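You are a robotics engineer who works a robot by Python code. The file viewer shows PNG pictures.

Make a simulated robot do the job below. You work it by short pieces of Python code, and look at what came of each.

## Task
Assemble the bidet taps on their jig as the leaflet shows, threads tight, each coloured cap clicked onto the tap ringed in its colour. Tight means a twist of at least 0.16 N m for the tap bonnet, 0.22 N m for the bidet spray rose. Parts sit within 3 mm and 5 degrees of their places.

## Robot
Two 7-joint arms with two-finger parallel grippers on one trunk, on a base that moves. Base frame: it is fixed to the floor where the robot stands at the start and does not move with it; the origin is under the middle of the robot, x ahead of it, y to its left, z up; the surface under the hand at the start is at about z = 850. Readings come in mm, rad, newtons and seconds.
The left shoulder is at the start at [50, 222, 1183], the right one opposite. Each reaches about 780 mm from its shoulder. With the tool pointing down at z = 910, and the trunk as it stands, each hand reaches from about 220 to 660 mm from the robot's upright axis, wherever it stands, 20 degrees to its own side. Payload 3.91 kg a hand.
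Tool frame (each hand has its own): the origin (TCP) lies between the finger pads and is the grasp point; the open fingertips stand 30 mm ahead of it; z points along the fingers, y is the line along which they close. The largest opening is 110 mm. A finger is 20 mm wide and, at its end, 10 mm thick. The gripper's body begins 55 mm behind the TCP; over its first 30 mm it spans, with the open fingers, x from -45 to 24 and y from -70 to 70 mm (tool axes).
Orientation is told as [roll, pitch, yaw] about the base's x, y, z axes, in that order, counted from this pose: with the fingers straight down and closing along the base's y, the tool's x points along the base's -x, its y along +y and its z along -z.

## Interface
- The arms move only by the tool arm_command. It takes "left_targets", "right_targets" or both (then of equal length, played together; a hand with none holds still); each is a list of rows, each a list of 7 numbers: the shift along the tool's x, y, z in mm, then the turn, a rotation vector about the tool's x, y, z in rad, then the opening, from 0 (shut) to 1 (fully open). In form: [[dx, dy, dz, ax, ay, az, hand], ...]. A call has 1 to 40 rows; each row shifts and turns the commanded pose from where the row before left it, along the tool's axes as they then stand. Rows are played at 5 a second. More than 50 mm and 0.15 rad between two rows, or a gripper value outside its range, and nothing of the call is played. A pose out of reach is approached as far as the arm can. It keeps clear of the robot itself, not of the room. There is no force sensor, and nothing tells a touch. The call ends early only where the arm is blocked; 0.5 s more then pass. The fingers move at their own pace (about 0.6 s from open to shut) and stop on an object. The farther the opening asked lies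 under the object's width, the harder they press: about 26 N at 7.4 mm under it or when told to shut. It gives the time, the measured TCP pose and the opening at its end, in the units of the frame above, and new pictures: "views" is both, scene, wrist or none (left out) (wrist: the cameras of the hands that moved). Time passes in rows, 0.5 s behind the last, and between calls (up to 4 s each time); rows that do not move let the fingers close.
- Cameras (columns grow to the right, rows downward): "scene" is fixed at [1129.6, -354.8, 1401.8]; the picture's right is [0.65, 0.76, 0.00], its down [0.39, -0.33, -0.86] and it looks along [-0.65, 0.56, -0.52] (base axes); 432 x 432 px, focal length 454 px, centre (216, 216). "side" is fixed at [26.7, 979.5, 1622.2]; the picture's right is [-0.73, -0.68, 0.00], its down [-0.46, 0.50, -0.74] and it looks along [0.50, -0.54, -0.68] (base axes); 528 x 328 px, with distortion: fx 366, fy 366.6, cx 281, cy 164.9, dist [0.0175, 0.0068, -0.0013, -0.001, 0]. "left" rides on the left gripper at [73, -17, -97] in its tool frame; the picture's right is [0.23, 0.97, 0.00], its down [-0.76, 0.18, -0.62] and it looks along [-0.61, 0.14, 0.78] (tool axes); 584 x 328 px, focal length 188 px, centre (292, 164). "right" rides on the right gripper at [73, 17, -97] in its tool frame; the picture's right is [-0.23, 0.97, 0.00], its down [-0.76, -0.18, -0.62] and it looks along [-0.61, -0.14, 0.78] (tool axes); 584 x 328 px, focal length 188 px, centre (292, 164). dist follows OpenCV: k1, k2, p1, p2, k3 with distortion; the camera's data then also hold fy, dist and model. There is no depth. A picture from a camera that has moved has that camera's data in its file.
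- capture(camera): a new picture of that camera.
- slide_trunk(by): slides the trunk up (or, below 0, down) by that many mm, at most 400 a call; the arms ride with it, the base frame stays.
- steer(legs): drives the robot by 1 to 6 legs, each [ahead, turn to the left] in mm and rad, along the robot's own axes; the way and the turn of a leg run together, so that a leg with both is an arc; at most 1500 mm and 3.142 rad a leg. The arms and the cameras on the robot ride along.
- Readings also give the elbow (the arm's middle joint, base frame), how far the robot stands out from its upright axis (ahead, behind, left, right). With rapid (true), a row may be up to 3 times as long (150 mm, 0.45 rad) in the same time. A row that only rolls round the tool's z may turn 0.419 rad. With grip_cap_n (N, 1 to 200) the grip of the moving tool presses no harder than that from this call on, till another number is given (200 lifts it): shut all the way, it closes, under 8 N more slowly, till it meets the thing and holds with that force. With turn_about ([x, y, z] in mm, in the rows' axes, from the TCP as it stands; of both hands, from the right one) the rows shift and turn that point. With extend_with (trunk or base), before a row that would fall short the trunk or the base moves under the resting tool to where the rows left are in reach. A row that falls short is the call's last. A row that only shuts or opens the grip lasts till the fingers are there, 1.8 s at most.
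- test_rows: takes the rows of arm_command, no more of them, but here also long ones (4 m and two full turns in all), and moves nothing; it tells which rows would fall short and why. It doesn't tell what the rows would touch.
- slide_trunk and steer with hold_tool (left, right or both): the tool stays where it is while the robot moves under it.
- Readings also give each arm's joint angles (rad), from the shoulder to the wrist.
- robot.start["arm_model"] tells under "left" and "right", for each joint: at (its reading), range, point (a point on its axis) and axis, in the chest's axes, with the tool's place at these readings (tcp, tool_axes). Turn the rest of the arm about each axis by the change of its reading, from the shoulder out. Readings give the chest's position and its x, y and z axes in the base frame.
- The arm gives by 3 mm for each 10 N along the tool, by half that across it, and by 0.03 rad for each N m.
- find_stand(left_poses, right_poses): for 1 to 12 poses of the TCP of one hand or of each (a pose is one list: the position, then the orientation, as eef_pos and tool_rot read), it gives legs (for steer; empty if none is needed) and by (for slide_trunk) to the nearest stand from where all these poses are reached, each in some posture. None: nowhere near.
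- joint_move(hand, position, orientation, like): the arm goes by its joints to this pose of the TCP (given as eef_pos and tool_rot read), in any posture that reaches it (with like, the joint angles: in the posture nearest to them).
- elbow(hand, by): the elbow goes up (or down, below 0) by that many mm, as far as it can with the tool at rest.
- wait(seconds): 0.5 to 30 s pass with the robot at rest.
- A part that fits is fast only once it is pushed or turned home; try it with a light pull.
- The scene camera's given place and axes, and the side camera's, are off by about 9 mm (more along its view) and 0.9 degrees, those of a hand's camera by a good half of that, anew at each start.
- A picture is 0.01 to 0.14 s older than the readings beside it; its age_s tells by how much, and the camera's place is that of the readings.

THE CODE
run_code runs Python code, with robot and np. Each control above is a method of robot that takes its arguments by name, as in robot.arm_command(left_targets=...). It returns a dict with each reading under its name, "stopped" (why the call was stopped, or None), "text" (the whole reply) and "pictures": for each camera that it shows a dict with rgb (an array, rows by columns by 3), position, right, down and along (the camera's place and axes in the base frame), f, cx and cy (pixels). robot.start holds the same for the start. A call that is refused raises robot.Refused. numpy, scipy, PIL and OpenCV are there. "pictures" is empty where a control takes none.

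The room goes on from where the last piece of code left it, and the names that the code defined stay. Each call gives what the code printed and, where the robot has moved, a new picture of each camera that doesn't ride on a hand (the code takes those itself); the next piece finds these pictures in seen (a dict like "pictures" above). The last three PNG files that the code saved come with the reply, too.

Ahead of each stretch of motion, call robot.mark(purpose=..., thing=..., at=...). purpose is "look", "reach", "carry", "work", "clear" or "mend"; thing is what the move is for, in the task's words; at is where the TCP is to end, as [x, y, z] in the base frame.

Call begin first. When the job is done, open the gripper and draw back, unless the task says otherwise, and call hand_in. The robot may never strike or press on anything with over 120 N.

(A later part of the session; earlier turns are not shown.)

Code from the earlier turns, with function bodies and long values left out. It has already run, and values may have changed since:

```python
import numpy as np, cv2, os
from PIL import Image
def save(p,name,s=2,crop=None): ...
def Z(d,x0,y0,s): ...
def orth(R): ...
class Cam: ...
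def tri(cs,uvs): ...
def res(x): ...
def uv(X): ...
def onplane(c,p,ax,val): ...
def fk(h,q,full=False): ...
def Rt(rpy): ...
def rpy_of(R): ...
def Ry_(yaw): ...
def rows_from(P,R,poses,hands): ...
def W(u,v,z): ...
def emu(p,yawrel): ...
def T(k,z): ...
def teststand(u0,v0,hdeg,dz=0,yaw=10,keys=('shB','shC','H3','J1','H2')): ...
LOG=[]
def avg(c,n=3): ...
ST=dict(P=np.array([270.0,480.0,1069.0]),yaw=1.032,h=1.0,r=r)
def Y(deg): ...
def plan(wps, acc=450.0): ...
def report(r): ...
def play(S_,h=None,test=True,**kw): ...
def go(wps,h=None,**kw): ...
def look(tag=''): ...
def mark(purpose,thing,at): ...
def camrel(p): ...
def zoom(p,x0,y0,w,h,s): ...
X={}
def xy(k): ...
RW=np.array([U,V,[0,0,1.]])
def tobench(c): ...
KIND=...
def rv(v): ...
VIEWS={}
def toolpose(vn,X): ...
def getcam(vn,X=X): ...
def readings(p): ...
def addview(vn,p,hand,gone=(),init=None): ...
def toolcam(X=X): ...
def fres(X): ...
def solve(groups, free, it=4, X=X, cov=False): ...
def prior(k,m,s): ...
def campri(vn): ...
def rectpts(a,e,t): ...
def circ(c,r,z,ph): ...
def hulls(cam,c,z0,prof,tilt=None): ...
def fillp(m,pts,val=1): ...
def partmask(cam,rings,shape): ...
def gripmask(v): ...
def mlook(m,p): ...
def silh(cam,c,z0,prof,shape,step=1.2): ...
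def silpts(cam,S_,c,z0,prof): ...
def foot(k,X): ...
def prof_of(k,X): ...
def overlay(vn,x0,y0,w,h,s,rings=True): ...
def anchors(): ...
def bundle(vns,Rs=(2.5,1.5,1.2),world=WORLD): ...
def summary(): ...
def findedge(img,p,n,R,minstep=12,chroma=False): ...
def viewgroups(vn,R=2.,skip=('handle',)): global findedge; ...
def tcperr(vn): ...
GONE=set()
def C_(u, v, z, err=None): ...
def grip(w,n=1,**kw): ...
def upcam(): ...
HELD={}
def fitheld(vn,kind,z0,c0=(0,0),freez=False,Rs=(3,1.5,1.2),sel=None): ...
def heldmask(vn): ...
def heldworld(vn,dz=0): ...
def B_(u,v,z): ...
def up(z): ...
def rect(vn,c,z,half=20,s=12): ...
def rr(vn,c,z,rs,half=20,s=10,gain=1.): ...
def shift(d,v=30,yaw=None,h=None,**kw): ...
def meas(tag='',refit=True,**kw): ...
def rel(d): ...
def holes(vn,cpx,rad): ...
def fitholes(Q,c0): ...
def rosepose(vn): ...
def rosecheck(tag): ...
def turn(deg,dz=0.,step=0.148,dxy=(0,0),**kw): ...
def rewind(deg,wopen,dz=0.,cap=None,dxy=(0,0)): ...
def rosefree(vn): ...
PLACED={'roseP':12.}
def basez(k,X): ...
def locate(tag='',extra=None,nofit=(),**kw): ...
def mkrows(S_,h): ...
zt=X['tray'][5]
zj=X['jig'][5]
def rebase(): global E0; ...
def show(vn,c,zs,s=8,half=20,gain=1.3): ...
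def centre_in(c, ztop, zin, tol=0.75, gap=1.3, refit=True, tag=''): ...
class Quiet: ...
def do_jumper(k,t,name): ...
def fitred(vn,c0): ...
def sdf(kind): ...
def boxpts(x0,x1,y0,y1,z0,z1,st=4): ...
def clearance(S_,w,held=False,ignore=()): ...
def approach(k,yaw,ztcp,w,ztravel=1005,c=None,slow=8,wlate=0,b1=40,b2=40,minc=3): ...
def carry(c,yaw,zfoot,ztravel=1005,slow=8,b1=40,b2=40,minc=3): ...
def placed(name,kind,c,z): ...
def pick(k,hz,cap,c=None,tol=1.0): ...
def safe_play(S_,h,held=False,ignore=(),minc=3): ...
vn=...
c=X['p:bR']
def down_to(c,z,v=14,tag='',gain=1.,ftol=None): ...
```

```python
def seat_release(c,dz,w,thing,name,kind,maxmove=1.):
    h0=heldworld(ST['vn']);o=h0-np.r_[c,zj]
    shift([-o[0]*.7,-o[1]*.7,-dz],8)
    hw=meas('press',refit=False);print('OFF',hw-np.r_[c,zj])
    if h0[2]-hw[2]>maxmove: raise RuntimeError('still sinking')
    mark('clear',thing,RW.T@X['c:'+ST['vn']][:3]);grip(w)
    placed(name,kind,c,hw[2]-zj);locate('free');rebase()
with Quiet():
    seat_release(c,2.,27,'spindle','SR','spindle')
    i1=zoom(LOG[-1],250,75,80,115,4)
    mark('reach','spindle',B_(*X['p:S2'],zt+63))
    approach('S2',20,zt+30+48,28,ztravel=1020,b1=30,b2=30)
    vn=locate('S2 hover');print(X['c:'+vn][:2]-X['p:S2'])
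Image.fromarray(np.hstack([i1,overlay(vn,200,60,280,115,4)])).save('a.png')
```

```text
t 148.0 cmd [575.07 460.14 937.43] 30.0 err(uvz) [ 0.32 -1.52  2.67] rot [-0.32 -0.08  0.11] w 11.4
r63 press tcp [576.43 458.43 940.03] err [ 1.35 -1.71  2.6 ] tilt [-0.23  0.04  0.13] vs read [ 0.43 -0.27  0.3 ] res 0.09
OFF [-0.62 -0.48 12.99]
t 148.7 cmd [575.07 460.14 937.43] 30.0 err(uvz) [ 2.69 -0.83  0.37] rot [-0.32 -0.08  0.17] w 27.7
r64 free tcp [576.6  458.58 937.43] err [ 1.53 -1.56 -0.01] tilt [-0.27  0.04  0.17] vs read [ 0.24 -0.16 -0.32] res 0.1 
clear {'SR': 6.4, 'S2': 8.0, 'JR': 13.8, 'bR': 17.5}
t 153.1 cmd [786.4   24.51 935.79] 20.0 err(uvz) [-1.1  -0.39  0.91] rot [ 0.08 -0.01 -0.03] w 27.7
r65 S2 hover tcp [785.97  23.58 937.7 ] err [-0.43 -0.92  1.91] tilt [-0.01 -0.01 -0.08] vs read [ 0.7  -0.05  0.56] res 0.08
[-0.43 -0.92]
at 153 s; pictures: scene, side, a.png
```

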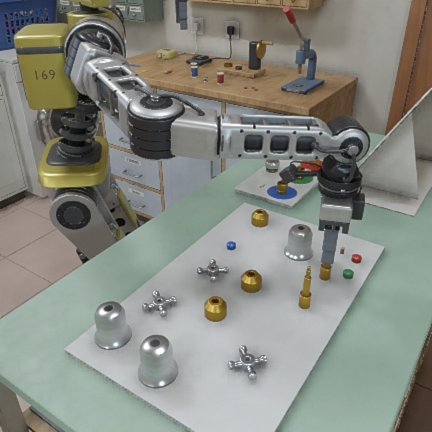

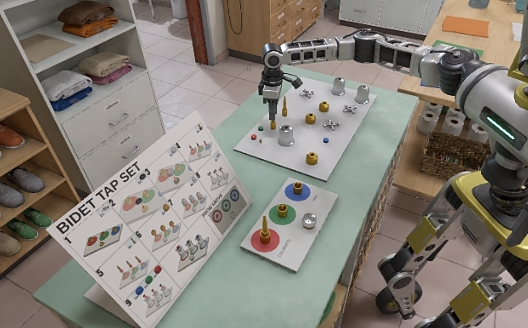

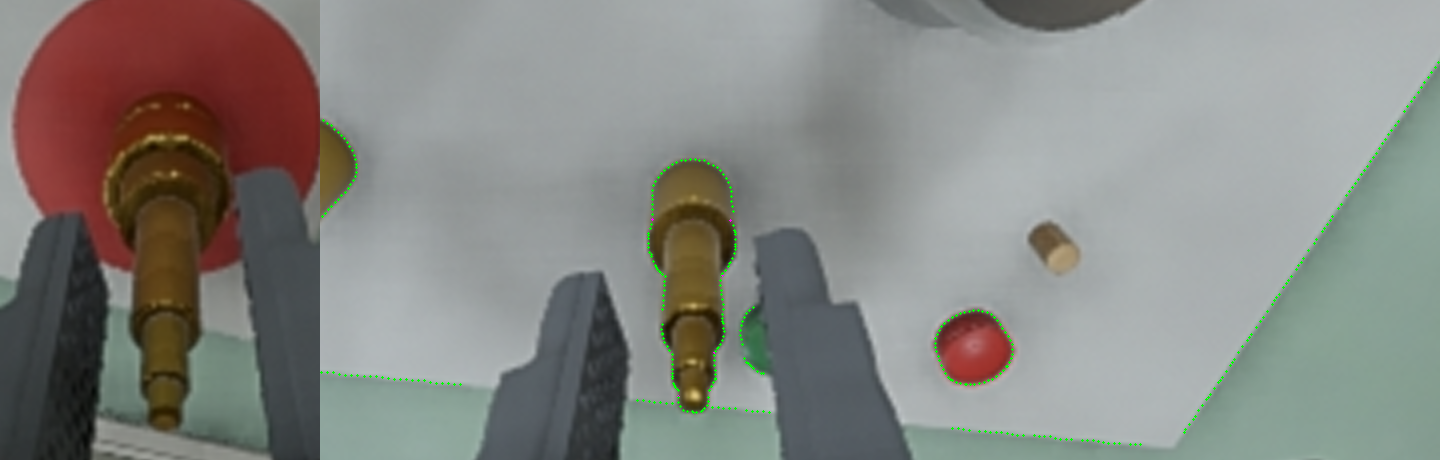

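```python
def do_spindle(k,t,name):
    c=X['p:b'+t]
    vn=pick(k,33,18,tol=1.3)
    fitheld(vn,'spindle',HELD['z'],sel=lambda S_:S_[:,0]<=1);c0=HELD['c'].copy();print(heldworld(vn)[:2]-X['p:'+k])
    mark('carry','spindle into the %s tap'%name,B_(*c,zj+13+63))
    rebase();carry(c,30,zj+40,ztravel=1008,b2=25)
    meas('S over',refit=False);fitheld(ST['vn'],'spindle',HELD['z'],c0,Rs=(1.5,1.2),sel=lambda S_:S_[:,0]<=1)
    assert np.hypot(*(HELD['c']-c0))<1.1
    HELD['c']=c0+[-.1,0];HELD['c'][1]=np.clip(HELD['c'][1],-.2,.2);print('OFF',heldworld(ST['vn'])-np.r_[c,zj])
    o=down_to(c,35.8,10,'S near')
    if np.hypot(*o[:2])>1.25: o=down_to(c,35.8,10,'S near',gain=.9)
    assert np.hypot(*o[:2])<1.25
    o=down_to(c,30.5,12,'S on stem',ftol=1.5)
    o=down_to(c,22,16,'S in',ftol=1.5)
    o=down_to(c,10.8,16,'S seat')
    assert abs(o[2]-13)<.9
    mark('clear','spindle',RW.T@X['c:'+ST['vn']][:3]);grip(27)
    placed('S'+t,'spindle',c,13.);locate('free');rebase()
    Image.fromarray(np.hstack([zoom(LOG[-i],250,75,80,115,3) for i in(5,4,3,2,1)])).save('a.png')
with Quiet(): rebase();do_spindle('S2','G','green')
```

```text
t 154.2 cmd [786.4   24.51 920.79] 20.0 err(uvz) [-1.12  0.65 -1.79] rot [ 0.08 -0.01 -0.03] w 27.7
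r66 S2 down tcp [787.01  25.85 918.89] err [ 0.61  1.34 -1.9 ] tilt [-0.01 -0.03 -0.1 ] vs read [1.01 0.44 0.65] res 0.09
OFF [ 0.61  1.34 -1.9 ]
t 154.8 cmd [785.92  23.44 922.31] 20.0 err(uvz) [-0.32  1.74 -1.11] rot [-0.01 -0.08 -0.09] w 27.7
t 155.9 cmd [785.92  23.44 922.31] 20.0 err(uvz) [-0.92  1.07 -2.41] rot [ 0.07 -0.09  0.08] w 11.5
r67 S2 gripped tcp [786.78  25.13 920.79] err [ 0.86  1.7  -1.52] tilt [ 0.04 -0.06 -0.04] vs read [1.31 0.4  0.7 ] res 0.07
held spindle [-0.84 -0.1 ] [-63.] n 51 res 0.07
[-0.3   0.29]
clear {'JG': 8.5, 'bG': 14.0}
t 159.8 cmd [576.98 363.93 966.82] 30.0 err(uvz) [-1.6   0.36 -0.62] rot [ 0.04 -0.2  -0.29] w 11.5
r68 S over tcp [576.42 363.11 967.15] err [-0.56 -0.82  0.33] tilt [ 0.02 -0.23 -0.26] vs read [ 0.62 -0.06  0.78] res 0.13
held spindle [-1.38  0.14] [-63.] n 47 res 0.12
OFF [-0.39 -0.84 40.33]
t 160.8 cmd [577.37 364.77 962.29] 30.0 err(uvz) [-1.95 -0.7  -0.99] rot [ 0.04 -0.2  -0.29] w 11.5
r69 S near tcp [577.45 363.8  963.07] err [ 0.08 -0.97  0.78] tilt [ 0.04 -0.22 -0.25] vs read [1.16 0.02 1.12] res 0.13
OFF [ 0.63 -0.13 36.25]
t 161.8 cmd [576.74 364.9  956.55] 30.0 err(uvz) [-0.82 -0.14 -0.75] rot [ 0.04 -0.2  -0.29] w 11.5
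r70 S on stem tcp [576.51 364.07 956.62] err [-0.23 -0.83  0.07] tilt [ 0.03 -0.23 -0.26] vs read [ 0.73 -0.51  0.79] res 0.13
OFF [-0.3   0.13 29.79]
t 162.7 cmd [577.04 364.77 948.75] 30.0 err(uvz) [-0.45 -0.61 -1.15] rot [ 0.04 -0.2  -0.29] w 11.5
r71 S in tcp [576.79 364.22 948.56] err [-0.25 -0.55 -0.19] tilt [ 0.06 -0.24 -0.23] vs read [0.7  0.18 0.6 ] res 0.13
OFF [-0.02  0.31 21.74]
t 163.8 cmd [577.06 364.46 937.82] 30.0 err(uvz) [0.5  0.57 1.28] rot [ 0.12 -0.28 -0.29] w 11.5
r72 S seat tcp [577.16 363.58 939.83] err [ 0.1  -0.88  2.02] tilt [ 0.08 -0.25 -0.24] vs read [0.14 0.26 0.61] res 0.13
OFF [ 0.37 -0.3  13.01]
t 164.4 cmd [577.06 364.46 937.82] 30.0 err(uvz) [-0.57 -1.42 -1.92] rot [-0.04 -0.04  0.05] w 26.5
r73 free tcp [577.31 363.87 937.29] err [ 0.25 -0.59 -0.52] tilt [-0.05  0.01  0.03] vs read [0.56 0.72 0.57] res 0.13
at 164 s; pictures: scene, side, a.png
```

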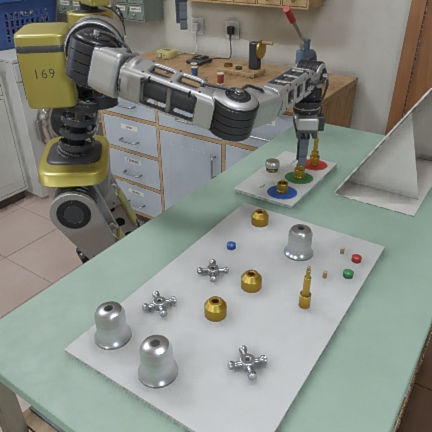

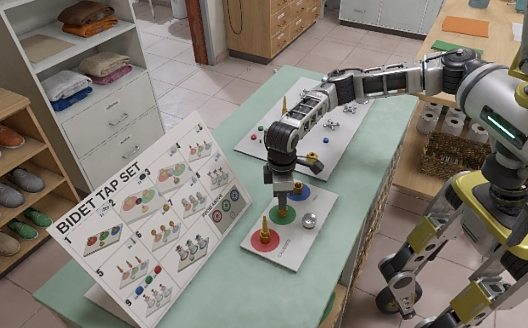

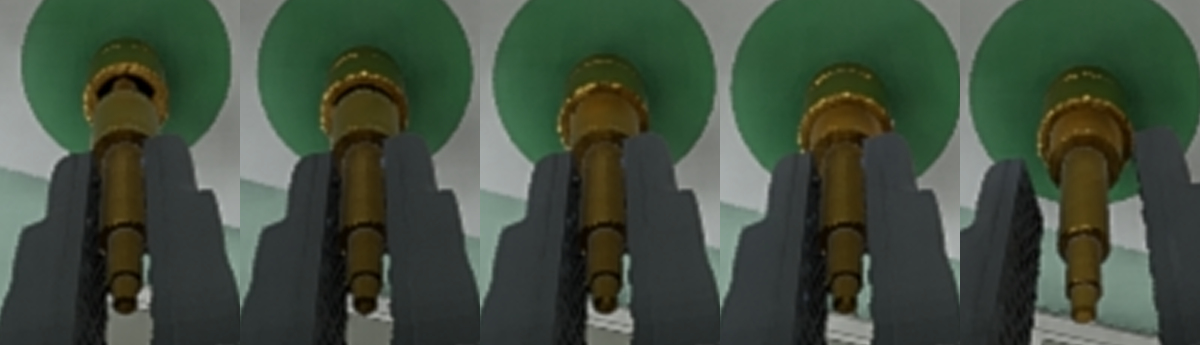

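```python
def pick(k,hz,cap,c=None,tol=1.0,ztol=1.5):
    tg=np.r_[X['p:'+k] if c is None else c,X['tray'][5]+30+hz];d=tg-X['c:'+ST['vn']][:3];y=ST['yaw'];print('OFF',-d)
    if d[2]<-4:
        d[:2]*=.5
        go([(rel(d+[0,0,min(6,-d[2]/2)]),y,60,0),(rel(d),y,20,0)])
        vn=locate(k+' down');d=tg-X['c:'+vn][:3];print('OFF',-d)
    if np.hypot(*d[:2])>tol or abs(d[2])>ztol: shift(d*.8,10)
    grip(0,grip_cap_n=cap);GONE.add(k)
    HELD.update(kind=KIND[k],z=-30-hz,c=np.zeros(2))
    vn=locate(k+' gripped',extra=heldmask);HELD['z']=X['tray'][5]-X['c:'+vn][2]
    return vn
with Quiet():
    mark('reach','spindle',B_(*X['p:S3'],zt+63))
    approach('S3',20,zt+30+33,28,ztravel=1020,b1=30,b2=30)
    vn=locate('S3 at')
    assert np.hypot(*(X['c:'+vn][:2]-X['p:S3']))<4
    do_spindle('S3','B','blue')
```

```text
clear {'SG': 6.0, 'S3': 7.5, 'JG': 13.4, 'bG': 17.0}
t 169.5 cmd [786.73 -65.64 920.79] 20.0 err(uvz) [ 0.35 -1.13  1.01] rot [-0.14 -0.1   0.08] w 28.2
r74 S3 at tcp [787.68 -66.2  922.66] err [ 0.94 -0.56  1.87] tilt [-0.2  -0.02  0.12] vs read [0.51 0.16 0.29] res 0.11
OFF [ 0.94 -0.56  1.87]
t 170.1 cmd [785.98 -65.19 919.29] 20.0 err(uvz) [-0.51  0.84  2.11] rot [-0.25 -0.04  0.25] w 28.2
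t 171.2 cmd [785.98 -65.19 919.29] 20.0 err(uvz) [-0.54  0.74  2.11] rot [-0.25 -0.04  0.25] w 11.2
r75 S3 gripped tcp [785.33 -65.94 922.15] err [-0.65 -0.75  2.86] tilt [-0.2  -0.03  0.12] vs read [ 0.78 -1.01  0.59] res 0.07
held spindle [ 0.85 -0.12] [-64.37] n 48 res 0.06
[-0.54 -0.34]
clear {'JB': 8.5, 'bB': 14.0}
t 175.1 cmd [575.23 268.21 968.18] 30.0 err(uvz) [-0.32  0.83 -2.48] rot [ 0.   -0.08 -0.29] w 11.2
r76 S over tcp [575.08 269.28 966.35] err [-0.15  1.07 -1.83] tilt [-0.04 -0.09 -0.33] vs read [ 0.69 -0.24 -0.01] res 0.15
held spindle [ 0.2 -0. ] [-64.37] n 44 res 0.14
OFF [-0.13  0.97 38.17]
t 175.9 cmd [575.36 267.24 965.81] 30.0 err(uvz) [-1.88  0.02 -2.91] rot [ 0.   -0.08 -0.29] w 11.2
r77 S near tcp [575.11 267.85 963.69] err [-0.25  0.61 -2.12] tilt [-0.04 -0.1  -0.34] vs read [0.99 0.01 0.12] res 0.14
OFF [-0.1  -0.46 35.51]
t 176.8 cmd [575.46 267.7  960.8 ] 30.0 err(uvz) [-0.82  1.52 -0.2 ] rot [-0.12 -0.12 -0.29] w 11.2
r78 S on stem tcp [575.37 268.82 962.19] err [-0.1   1.12  1.38] tilt [-0.12 -0.11 -0.35] vs read [ 0.33 -0.18  0.6 ] res 0.14
OFF [ 0.17  0.42 34.  ]
Traceback (most recent call last):
  File "code51", line 18, in <module>
    do_spindle('S3','B','blue')
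    ~~~~~~~~~~^^^^^^^^^^^^^^^^^
  File "code50", line 14, in do_spindle
    o=down_to(c,30.5,12,'S on stem',ftol=1.5)
  File "code48", line 8, in down_to
    if ftol is not None and o[2]>z+ftol: raise RuntimeError('did not go down')
                                         ^^^^^^^^^^^^^^^^^^^^^^^^^^^^^^^^^^^^^
RuntimeError: did not go down
at 177 s; pictures: scene, side
```

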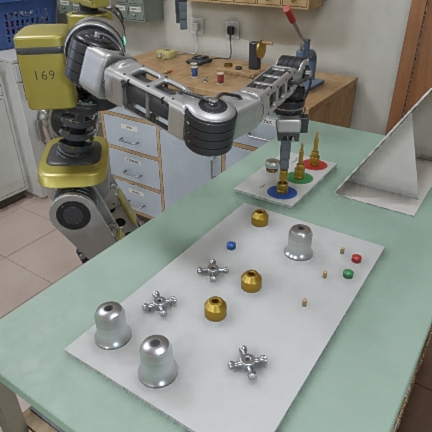

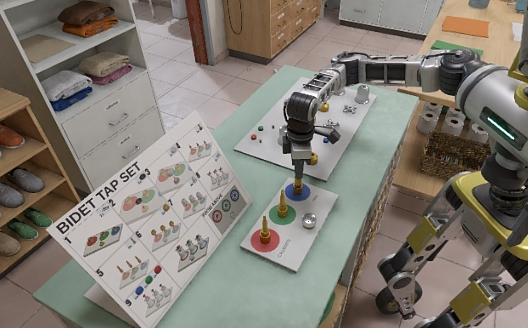

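```python
c=X['p:bB']
ims=[]
for v_ in('r53','r68','r73','r76','r78'):
    ims.append(np.vstack([rr(v_,c,zj+34.3,[3.7],14,11,1.7),rr(v_,c,zj+26,[3.7,10.5,13.2],14,11,1.7)]))
Image.fromarray(np.hstack(ims)).save('a.png')
ims=[rr('r35',X['p:bR'],zj+34.3,[3.7],14,11,1.7),rr('r42',X['p:bG'],zj+34.3,[3.7],14,11,1.7),rr('r58',X['p:bG'],zj+34.3,[3.7],14,11,1.7),rr('r58',X['p:bB'],zj+34.3,[3.7],14,11,1.7)]
Image.fromarray(np.hstack(ims)).save('b.png')
c0=HELD['c'].copy()
for v_ in('r75','r76','r77','r78'): fitheld(v_,'spindle',HELD['z'],c0,Rs=(1.5,1.2),sel=lambda S_:S_[:,0]<=1)
HELD['c']=c0
```

```text
held spindle [ 0.85 -0.12] [-64.37] sd {'c': array([0.09, 0.08])} n 48 res 0.06
held spindle [ 0.2 -0. ] [-64.37] sd {'c': array([0.1 , 0.11])} n 44 res 0.14
held spindle [0.26 0.06] [-64.37] sd {'c': array([0.1, 0.1])} n 44 res 0.11
held spindle [ 0.23 -0.01] [-64.37] sd {'c': array([0.11, 0.11])} n 40 res 0.15
at 177 s; pictures: a.png, b.png
```

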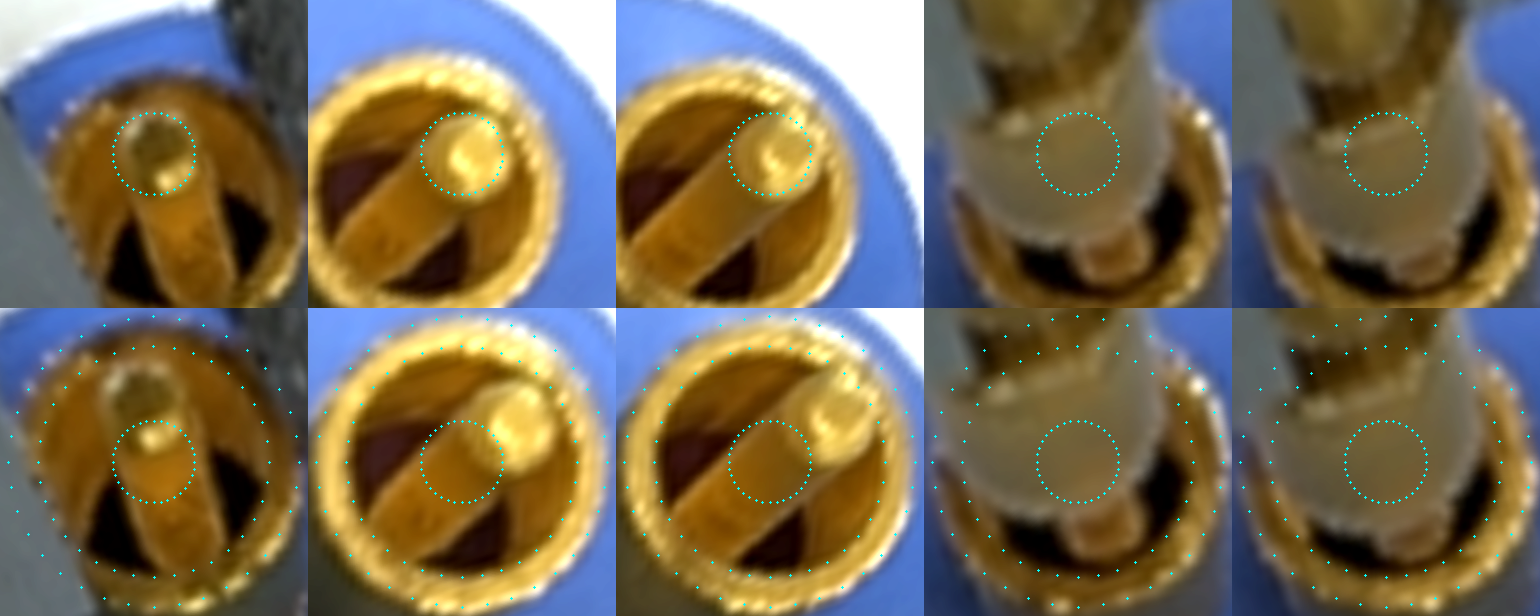

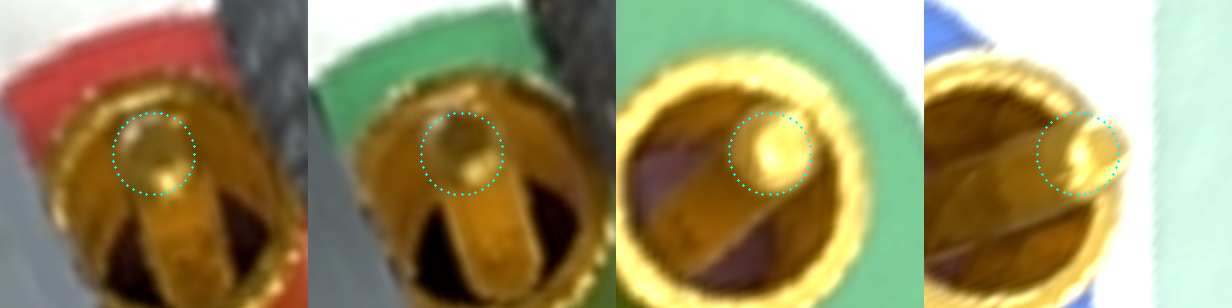

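```python
cs=c+[-.2,-.5]
with Quiet():
    mark('mend','spindle into the blue tap',B_(*c,zj+13+64))
    go([(rel([0,0,1.5]),ST['yaw'],10,.3),(rel([-.4,-1.,1.5]),ST['yaw'],4,0)])
    hw=meas('S slide',refit=False);o=hw-np.r_[cs,zj];print('OFF',o)
    if o[2]<33:
        mark('carry','spindle into the blue tap',B_(*c,zj+13+64))
        o=down_to(c+[-.1,-.3],22,14,'S in',ftol=1.5)
        o=down_to(c+[-.1,-.3],10.8,16,'S seat')
        assert abs(o[2]-13)<.9
        mark('clear','spindle',RW.T@X['c:'+ST['vn']][:3]);grip(27)
        placed('SB','spindle',c,13.);locate('free');rebase()
    Image.fromarray(np.hstack([zoom(LOG[-i],250,75,80,115,3) for i in(4,3,2,1)])).save('a.png')
```

```text
t 177.6 cmd [575.06 266.7  962.3 ] 30.0 err(uvz) [-0.53 -0.15 -2.5 ] rot [ 0.   -0.08 -0.29] w 11.2
r79 S slide tcp [575.48 266.92 960.37] err [ 0.42  0.22 -1.93] tilt [-0.03 -0.09 -0.32] vs read [ 0.83  0.16 -0.28] res 0.15
OFF [ 0.46 -0.89 32.19]
t 178.8 cmd [574.7  267.79 952.12] 30.0 err(uvz) [-0.6  -0.9  -1.92] rot [ 0.   -0.08  0.16] w 11.2
r80 S in tcp [575.09 267.33 950.41] err [ 0.39 -0.46 -1.71] tilt [-0.04 -0.02  0.17] vs read [ 0.45  0.13 -0.1 ] res 0.15
OFF [-0.11 -0.68 22.23]
t 180.0 cmd [574.81 268.46 940.69] 30.0 err(uvz) [-0.02 -0.21 -0.09] rot [ 0.08 -0.16  0.16] w 11.2
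r81 S seat tcp [575.52 268.33 940.64] err [ 0.71 -0.13 -0.05] tilt [-0.03 -0.1   0.14] vs read [ 0.35 -0.51  0.36] res 0.17
OFF [ 0.41  0.34 12.46]
t 180.6 cmd [574.81 268.46 940.69] 30.0 err(uvz) [-0.32 -0.55 -4.29] rot [ 0.   -0.08  0.16] w 27.3
r82 free tcp [575.77 268.46 938.44] err [ 0.96 -0.01 -2.25] tilt [-0.07 -0.11  0.12] vs read [ 0.65 -0.29  1.11] res 0.18
at 181 s; pictures: scene, side, a.png
```

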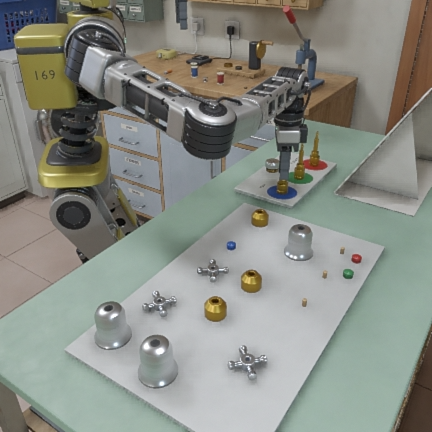

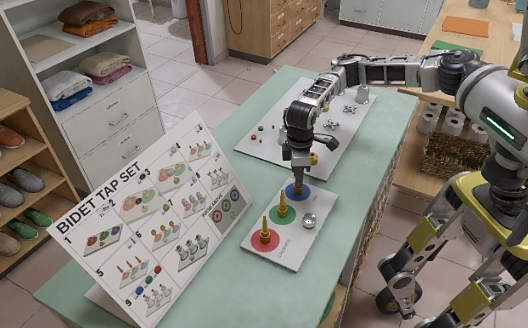

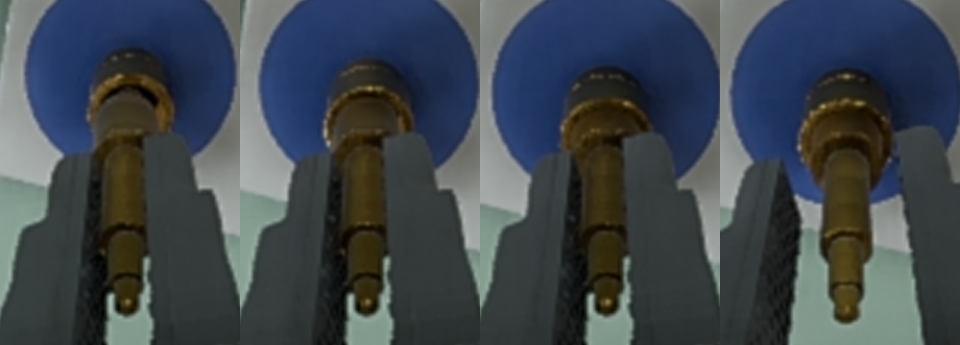

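```python
def polyfit_part(k,vns,z=19.4,n=12):
    out=[]
    for vn in vns:
        cam=getcam(vn);c=X['p:'+k];ph=np.linspace(0,2*np.pi,240,endpoint=False)
        P3=circ(c,11.5,zt+29,ph);p=cam.proj(P3);q=cam.proj(circ(c,12.5,zt+29,ph))-p
        out.append(rr(vn,c,zt+29,[6.5],22,8,1.3));out.append(rr(vn,c,zt+z,[18.3],22,8,1.3))
    return out
rows_=[np.hstack(polyfit_part('boA',['r2','r11'])),np.hstack(polyfit_part('boB',['r29','r36'])),np.hstack(polyfit_part('boC',['r29','r36']))]
Image.fromarray(np.vstack(rows_)).save('a.png')
# 12-fold ripple of the outline
for k,vns in(('boA',['r0','r1','r2','r7','r11','r12','r45','r53','r76']),('boB',['r2','r29','r30','r36','r37']),('boC',['r2','r29','r30','r36','r37'])):
    A=[];b=[]
    for vn in vns:
        cam=getcam(vn);prof=prof_of(k,X);s=silh(cam,X['p:'+k],zt,prof,(328,584),.7)
        if s is None: continue
        S_=s[0];S_=S_[(S_[:,0]==S_[:,2])&(S_[:,0]<2)];p=S_[:,5:7];n=S_[:,7:9];ok=(mlook(gripmask(VIEWS[vn]),p)==0)&(p.min(1)>3)&(p[:,0]<580)
        S_,p,n=S_[ok],p[ok],n[ok]
        if len(S_)<25: continue
        d,ok=findedge(VIEWS[vn]['img'],p,n,1.5);g=((silpts(cam,S_,X['p:'+k],zt,[(r_+1,z) for r_,z in prof])-p)*n).sum(1)
        ph=S_[ok,1];dr=(d/g)[ok];M=np.c_[np.cos(12*ph),np.sin(12*ph),np.ones(len(ph)),np.cos(ph),np.sin(ph),np.cos(2*ph),np.sin(2*ph)]
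        a=np.linalg.lstsq(M,dr,rcond=1e-3)[0];print(k,vn,len(ph),'amp %.2f vertex at %.1f'%(np.hypot(*a[:2]),np.degrees(np.arctan2(a[1],a[0]))/12%30))
for t,v_ in(('R','r64'),('G','r73'),('B','r82')): print(t,VIEWS[v_]['p']['r']['right_joint angles'])
```

```text
boA r0 83 amp 0.13 vertex at 4.8
boA r1 86 amp 0.30 vertex at 5.6
boA r2 159 amp 0.24 vertex at 6.5
boA r7 107 amp 0.23 vertex at 7.2
boA r11 146 amp 0.19 vertex at 7.2
boA r12 138 amp 0.24 vertex at 8.9
boA r45 172 amp 0.20 vertex at 7.0
boA r53 176 amp 0.18 vertex at 6.2
boA r76 171 amp 0.13 vertex at 5.6
boB r2 92 amp 0.14 vertex at 23.4
boB r29 273 amp 0.28 vertex at 23.4
boB r30 316 amp 0.24 vertex at 22.5
boB r36 226 amp 0.24 vertex at 23.3
boB r37 252 amp 0.23 vertex at 23.2
boC r2 82 amp 0.13 vertex at 24.7
boC r29 187 amp 0.21 vertex at 25.8
boC r30 226 amp 0.25 vertex at 24.5
boC r36 139 amp 0.29 vertex at 24.1
boC r37 144 amp 0.30 vertex at 25.0
R [1.333, 0.14, -1.244, 0.789, 1.199, -1.611, 0.84]
G [1.248, 0.525, -1.253, 1.363, 1.265, -1.656, 1.018]
B [1.176, 0.848, -1.227, 1.733, 1.321, -1.651, 1.066]
at 181 s; pictures: a.png
```

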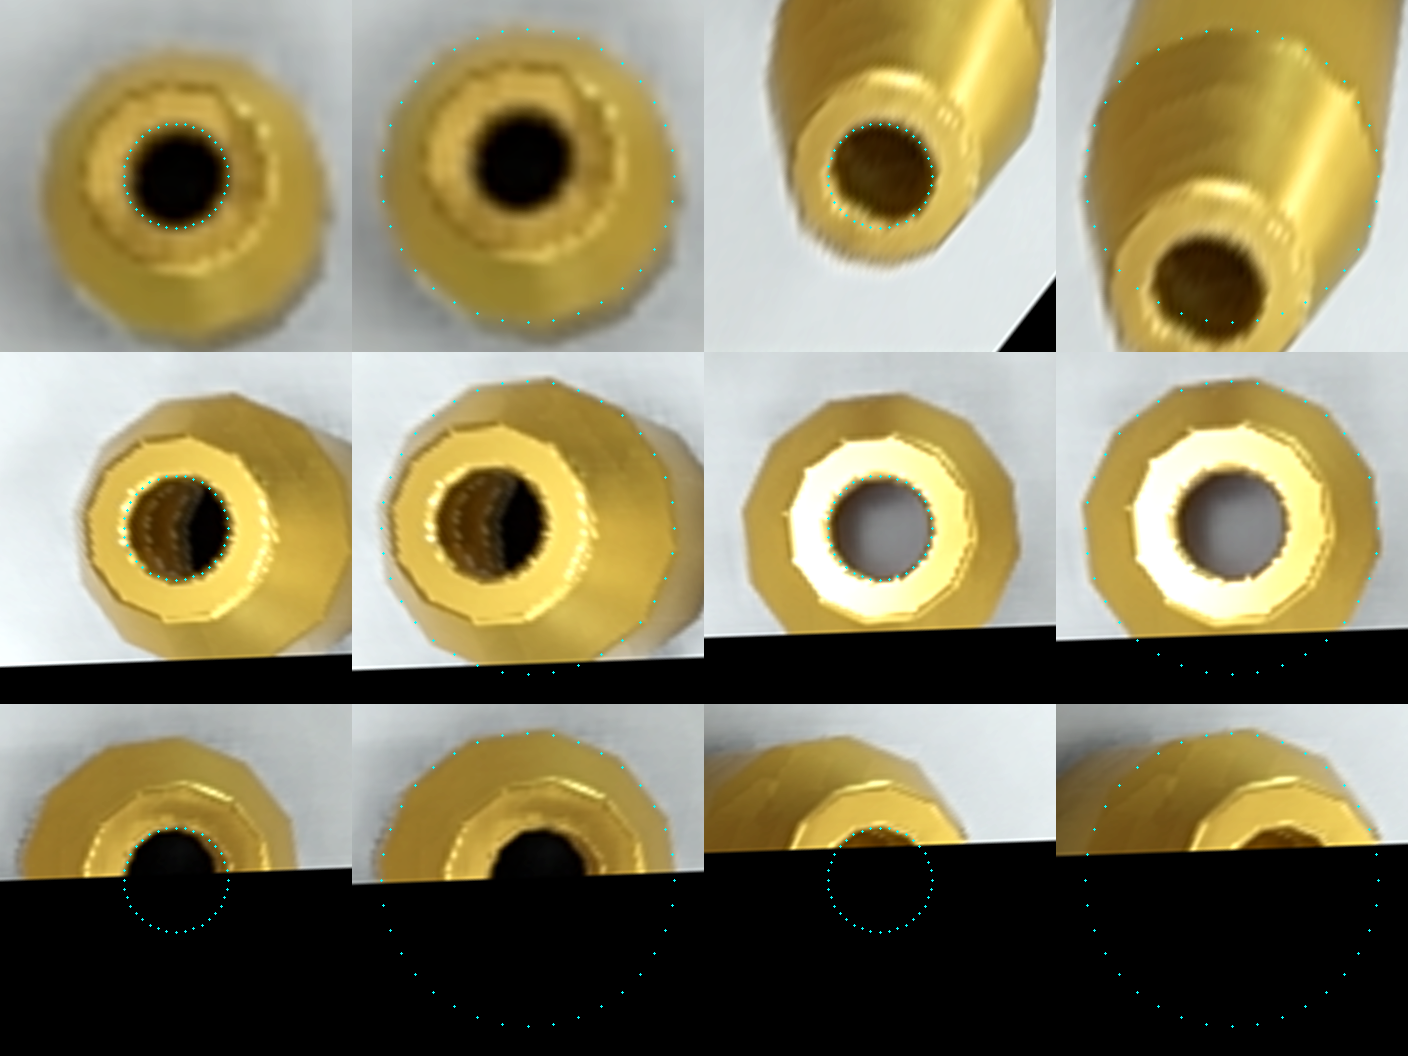

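```python
def fitcirc(cam,img,c0,z,r0,Rs=(2,1.2,1.),occ=None,freer=True,arc=None,minstep=8):
    Y_={'c':np.array(c0,float),'r':np.array([float(r0)])};ph=np.linspace(0,2*np.pi,90,endpoint=False)
    if arc is not None: ph=np.linspace(*arc,60)
    for R in Rs:
        p=cam.proj(circ(Y_['c'],Y_['r'][0],z,ph));t=cam.proj(circ(Y_['c'],Y_['r'][0],z,ph+1e-3))-p;n=np.c_[t[:,1],-t[:,0]]/np.linalg.norm(t,axis=1)[:,None]
        d,ok=findedge(img,p,n,R,minstep)
        if occ is not None: ok&=mlook(occ,p)==0
        e=(p+n*d[:,None])[ok];n=n[ok];pp=ph[ok]
        f=lambda Y_:((cam.proj(circ(Y_['c'],Y_['r'][0],z,pp))-e)*n).sum(1)/.25
        solve([(['c','r'],f,1.5,.3),prior('r',[r0],[.5])],['c','r'] if freer else ['c'],3,X=Y_)
    return Y_['c'],Y_['r'][0],len(e),np.median(np.abs(f(Y_)))*.25
def heldimg(vn,circles,s=8,half=22,gain=1.3):
    cam=upcam();out=[]
    for z,rs in circles:
        g=(np.arange(2*half*s)+.5)/s-half;c=HELD['c']
        P_=np.stack([c[0]-g[:,None]+0*g[None],c[1]-g[None]+0*g[:,None],np.full((len(g),len(g)),HELD['z']+z)],-1);q=cam.proj(P_).astype(np.float32)-.5
        im=np.clip(cv2.remap(VIEWS[vn]['p']['rgb'],q[...,0],q[...,1],cv2.INTER_CUBIC)*gain,0,255).astype(np.uint8)
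        for r_ in rs:
            for a in np.linspace(0,2*np.pi,36,endpoint=False): cv2.circle(im,(int(round(half*s-.5+r_*s*np.cos(a))),int(round(half*s-.5+r_*s*np.sin(a)))),1,(0,255,255),-1)
        out.append(im)
    return out
with Quiet():
    mark('reach','tap bonnet',B_(*X['p:boA'],zt+35))
    approach('boA',111.7,zt+30+5.5,52,ztravel=1020,b1=30,b2=40,wlate=10)
    vn=locate('boA at')
    assert np.hypot(*(X['c:'+vn][:2]-X['p:boA']))<4
    vn=pick('boA',5,20,tol=1.0)
    fitheld(vn,'bonnet',HELD['z']);print(heldworld(vn)[:2]-X['p:boA'])
    print(fitcirc(upcam(),VIEWS[vn]['img'],HELD['c'],HELD['z']+29,6.5))
Image.fromarray(np.hstack([overlay(vn,250,85,88,88,4)]+heldimg(vn,[(29,[6.5,11.8]),(19.5,[18.4]),(0,[18.4])]))).save('a.png')
```

```text
clear {'SB': 7.0, 'boA': 7.5, 'JB': 14.5, 'bB': 18.5}
t 185.3 cmd [595.09 123.67 893.29] 111.7 err(uvz) [-0.56 -0.16 -0.79] rot [-0.18  0.15  0.05] w 52.1
r83 boA at tcp [595.42 123.25 893.43] err [ 0.33 -0.42  0.14] tilt [-0.08  0.24 -0.01] vs read [0.29 0.09 0.52] res 0.13
OFF [ 0.33 -0.42  0.64]
t 186.4 cmd [595.09 123.67 893.29] 111.7 err(uvz) [-0.56 -0.16 -0.69] rot [-0.18  0.15  0.05] w 36.9
r84 boA gripped tcp [595.12 123.46 893.25] err [ 0.03 -0.21 -0.04] tilt [-0.05  0.2  -0.  ] vs read [0.01 0.27 0.25] res 0.11
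held bonnet [0.32 0.05] [-35.46] n 134 res 0.23
[-0.25  0.03]
(array([-0.21,  0.21]), np.float64(6.068023501350809), 71, np.float64(0.12798358883106825))
at 186 s; pictures: scene, side, a.png
```

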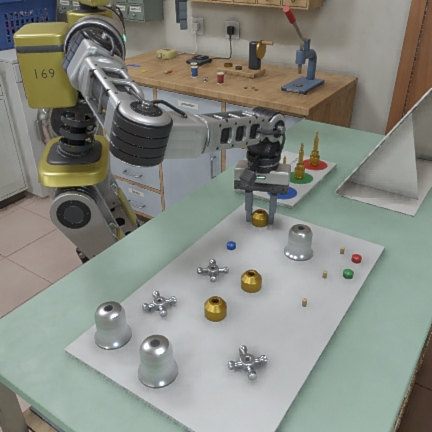

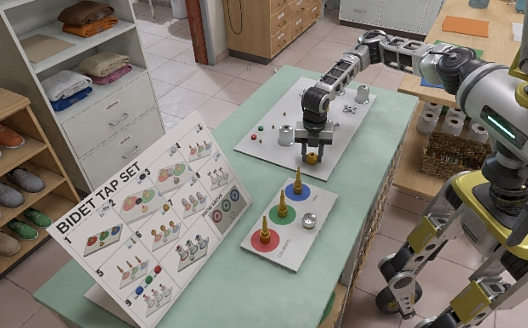

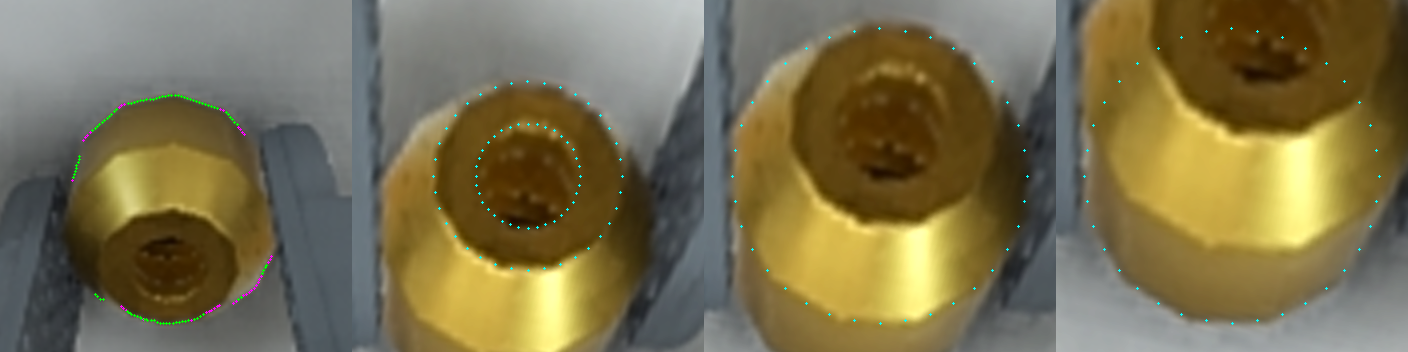

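```python
HELD['c']=np.array([.25,.05]);c=X['p:bR']
def fit_spindle(vns,k,zlo=40):
    # offset at the foot and lean of a placed spindle
    Y_={'c':X['p:'+k].copy(),'t':np.zeros(2)};prof=np.array(prof_of(k,X),float);z0=basez(k,X)
    for R in(2.5,1.5,1.2):
        G=[prior('c',X['p:'+k],[.6,.6]),prior('t',[0,0],[.05,.05])]
        for vn in vns:
            cam=getcam(vn);s=silh(cam,X['p:'+k],z0,prof,VIEWS[vn]['img'].shape[:2],.8)
            if s is None: continue
            S_=s[0];i=S_[:,0].astype(int);j=S_[:,2].astype(int);t=S_[:,4];h=prof[i,1]*(1-t)+prof[j,1]*t
            def pts(Y_,S_,cam=cam):
                i=S_[:,0].astype(int);j=S_[:,2].astype(int);t=S_[:,4:5]
                P_=circ([0,0],prof[i,0],prof[i,1],S_[:,1])*(1-t)+t*circ([0,0],prof[j,0],prof[j,1],S_[:,3])
                P_[:,:2]+=Y_['c']+P_[:,2:3]*Y_['t'];P_[:,2]+=z0;return cam.proj(P_)
            p=pts(Y_,S_);n=S_[:,7:9];occ=gripmask(VIEWS[vn])|VIEWS[vn].get('extra',0)
            ok=(mlook(occ,p)==0)&(h+PLACED[k]>zlo)&(p.min(1)>3)&(p[:,0]<580);S_,p,n=S_[ok],p[ok],n[ok]
            if len(S_)<10: continue
            d,ok=findedge(VIEWS[vn]['img'],p,n,R);S_=S_[ok];e=(p+n*d[:,None])[ok];n=n[ok]
            G.append((['c','t'],(lambda S_,e,n,pts:lambda Y_:(((pts(Y_,S_)-e)*n).sum(1)-.1)/.25)(S_,e,n,pts),1.5,.2))
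        s=solve(G,['c','t'],3,X=Y_,cov=True)
    print(k,'foot',Y_['c']-X['p:'+k],'lean deg',np.degrees(Y_['t']),'at shank top',Y_['c']+61*Y_['t']-X['p:'+k],'views',len(G)-2)
    return Y_['c'],Y_['t']
SP={}
SP['R']=fit_spindle(['r64','r68','r73','r83'],'SR');SP['G']=fit_spindle(['r73','r76','r82','r83'],'SG');SP['B']=fit_spindle(['r82','r83','r84'],'SB')
with Quiet():
    mark('carry','tap bonnet onto the red tap',B_(*c,zj+25+35))
    rebase();carry(c,228,zj+72,ztravel=1030,b2=20)
    hw=meas('bo over',refit=False);print('OFF',hw-np.r_[c,zj])
Image.fromarray(overlay(ST['vn'],50,0,500,215,3)).save('a.png')
```

```text
SR foot [-0.43 -0.35] lean deg [-0.12 -0.03] at shank top [-0.56 -0.38] views 3
SG foot [ 0.4  -0.21] lean deg [ 0.03 -0.04] at shank top [ 0.43 -0.25] views 3
SB foot [0.34 0.04] lean deg [-0.23 -0.  ] at shank top [0.1  0.04] views 1
clear {'SR': 10.7}
t 192.2 cmd [576.79 458.57 971.27] 228.0 err(uvz) [-1.96  0.3  -0.47] rot [-0.08 -0.28 -0.15] w 36.8
r85 bo over tcp [575.98 459.52 970.81] err [-0.82  0.95 -0.46] tilt [-0.11 -0.28 -0.27] vs read [ 0.95 -0.08 -0.18] res 0.08
OFF [-0.65  0.88 71.54]
at 192 s; pictures: scene, side, a.png
```

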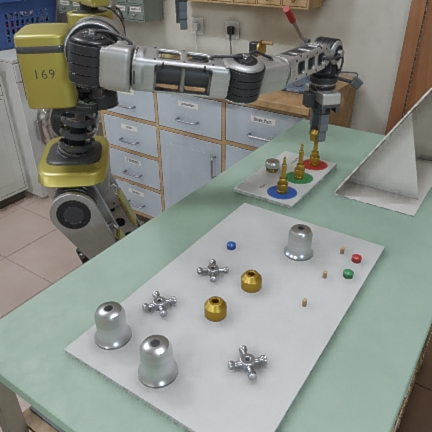

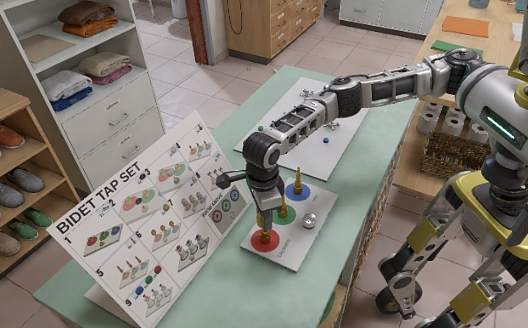

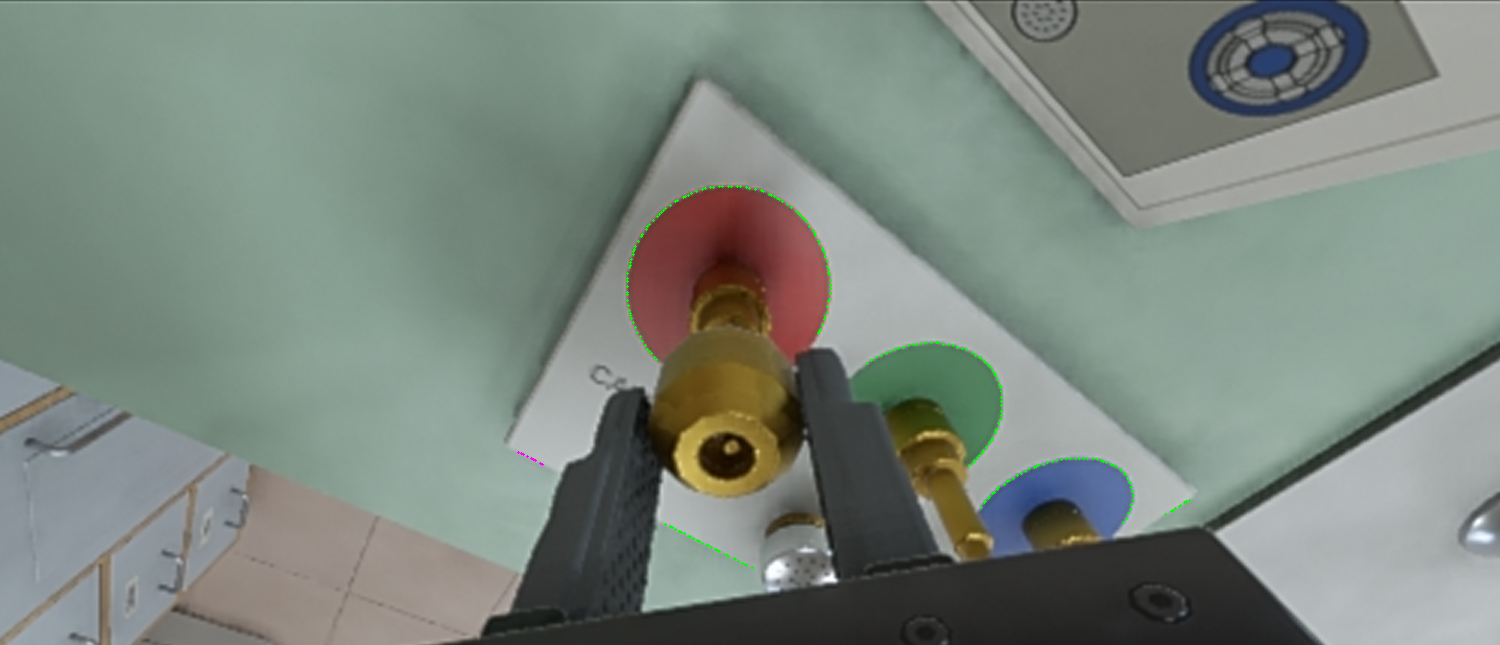

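```python
cs=c+[-.4,-.3]
with Quiet():
    o=down_to(cs,57,25,'bo near',gain=.8)
    if np.hypot(*o[:2])>1.2: o=down_to(cs,57,10,'bo near',gain=.9)
    o=down_to(cs,49,14,'bo on shank',ftol=1.8)
    o=down_to(c+[-.2,-.15],28,35,'bo low',ftol=1.8)
    o=down_to(c,22.5,10,'bo on thread')
Image.fromarray(np.hstack([zoom(LOG[-i],250,85,80,110,4) for i in(4,3,2,1)])).save('a.png')
```

```text
t 193.3 cmd [576.99 457.62 956.74] 228.0 err(uvz) [-3.09  0.88 -1.14] rot [ 0.08 -0.23 -0.15] w 36.8
r86 bo near tcp [574.81 458.05 956.58] err [-2.18  0.43 -0.16] tilt [-0.06 -0.26 -0.26] vs read [0.56 0.43 0.52] res 0.08
OFF [-1.43 -0.25 57.3 ]
t 193.8 cmd [578.27 457.84 956.43] 228.0 err(uvz) [-2.15 -0.68 -1.83] rot [-0.03 -0.18 -0.27] w 36.8
r87 bo near tcp [576.75 457.38 955.5 ] err [-1.52 -0.47 -0.94] tilt [-0.12 -0.19 -0.29] vs read [0.04 0.24 0.25] res 0.09
OFF [ 0.47 -0.96 56.22]
t 194.8 cmd [577.8  458.81 949.21] 228.0 err(uvz) [-2.24  0.8   0.09] rot [-0.03 -0.18 -0.15] w 36.8
r88 bo on shank tcp [576.51 459.54 949.65] err [-1.29  0.73  0.44] tilt [-0.06 -0.22 -0.25] vs read [ 0.34  0.14 -0.27] res 0.09
OFF [ 0.26  1.24 50.37]
t 196.1 cmd [577.74 457.72 926.84] 228.0 err(uvz) [-2.07  2.68 13.66] rot [ 0.36 -0.18  0.3 ] w 36.6
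r89 bo low tcp [577.08 459.26 941.52] err [-0.66  1.54 14.68] tilt [ 0.29 -0.23  0.16] vs read [ 0.52 -0.03  0.36] res 0.07
OFF [ 0.63  1.02 42.24]
Traceback (most recent call last):
  File "code57", line 7, in <module>
    o=down_to(c+[-.2,-.15],28,35,'bo low',ftol=1.8)
  File "code48", line 8, in down_to
    if ftol is not None and o[2]>z+ftol: raise RuntimeError('did not go down')
                                         ^^^^^^^^^^^^^^^^^^^^^^^^^^^^^^^^^^^^^
RuntimeError: did not go down
at 196 s; pictures: scene, side
```

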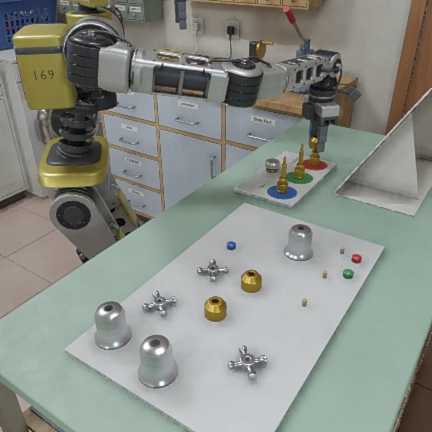

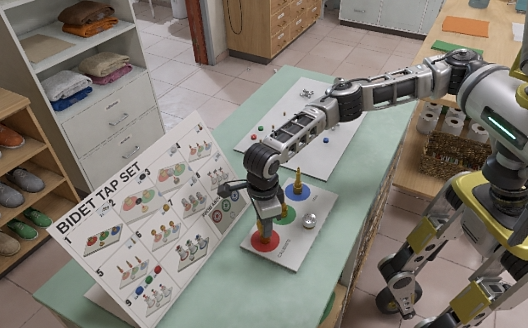

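```python
Image.fromarray(np.hstack([np.clip(zoom(LOG[-i],250,85,80,110,5)*1.3,0,255).astype(np.uint8) for i in(4,3,2,1)])).save('a.png')
A2={c_:avg(c_) for c_ in ['scene','side']}
Image.fromarray(np.hstack([zoom(A2['scene'],290,115,50,60,10),zoom(A2['side'],240,195,50,60,10)])).save('b.png')
def bonz(vn,rng=np.arange(-3,16,.5)):
    best=[]
    for dz in rng:
        c_,r_,n_,e_=fitcirc(upcam(),VIEWS[vn]['img'],HELD['c'],HELD['z']+dz+29,11.8,Rs=(1.2,1.))
        best.append((e_+.1*np.hypot(*(c_-HELD['c']))+(90-n_)*.004,dz,c_,r_,n_,e_))
    return sorted(best,key=lambda a:a[0])[:2]
for v_ in('r87','r88','r89'): print(v_,bonz(v_))
```

```text
r87 [(np.float64(0.24981743009313084), np.float64(0.5), array([0.23, 0.25]), np.float64(11.672261899156817), 85, np.float64(0.2100856670739674)), (np.float64(0.2606444510034929), np.float64(0.0), array([0.57, 0.17]), np.float64(11.728102044125835), 85, np.float64(0.20621473109051994))]
r88 [(np.float64(0.24957290706882793), np.float64(0.5), array([0.27, 0.28]), np.float64(11.738255173547119), 85, np.float64(0.20619036844742053)), (np.float64(0.2757364235384757), np.float64(1.0), array([-0.04,  0.34]), np.float64(11.685879945742425), 85, np.float64(0.2147462049488555))]
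r89 [(np.float64(0.416590512254593), np.float64(4.0), array([ 0.75, -0.01]), np.float64(11.738212877279814), 69, np.float64(0.2825786557552068)), (np.float64(0.43677890264291397), np.float64(5.5), array([ 0.15, -0.06]), np.float64(11.85798605036739), 73, np.float64(0.35378040879883876))]
at 196 s; pictures: a.png, b.png
```

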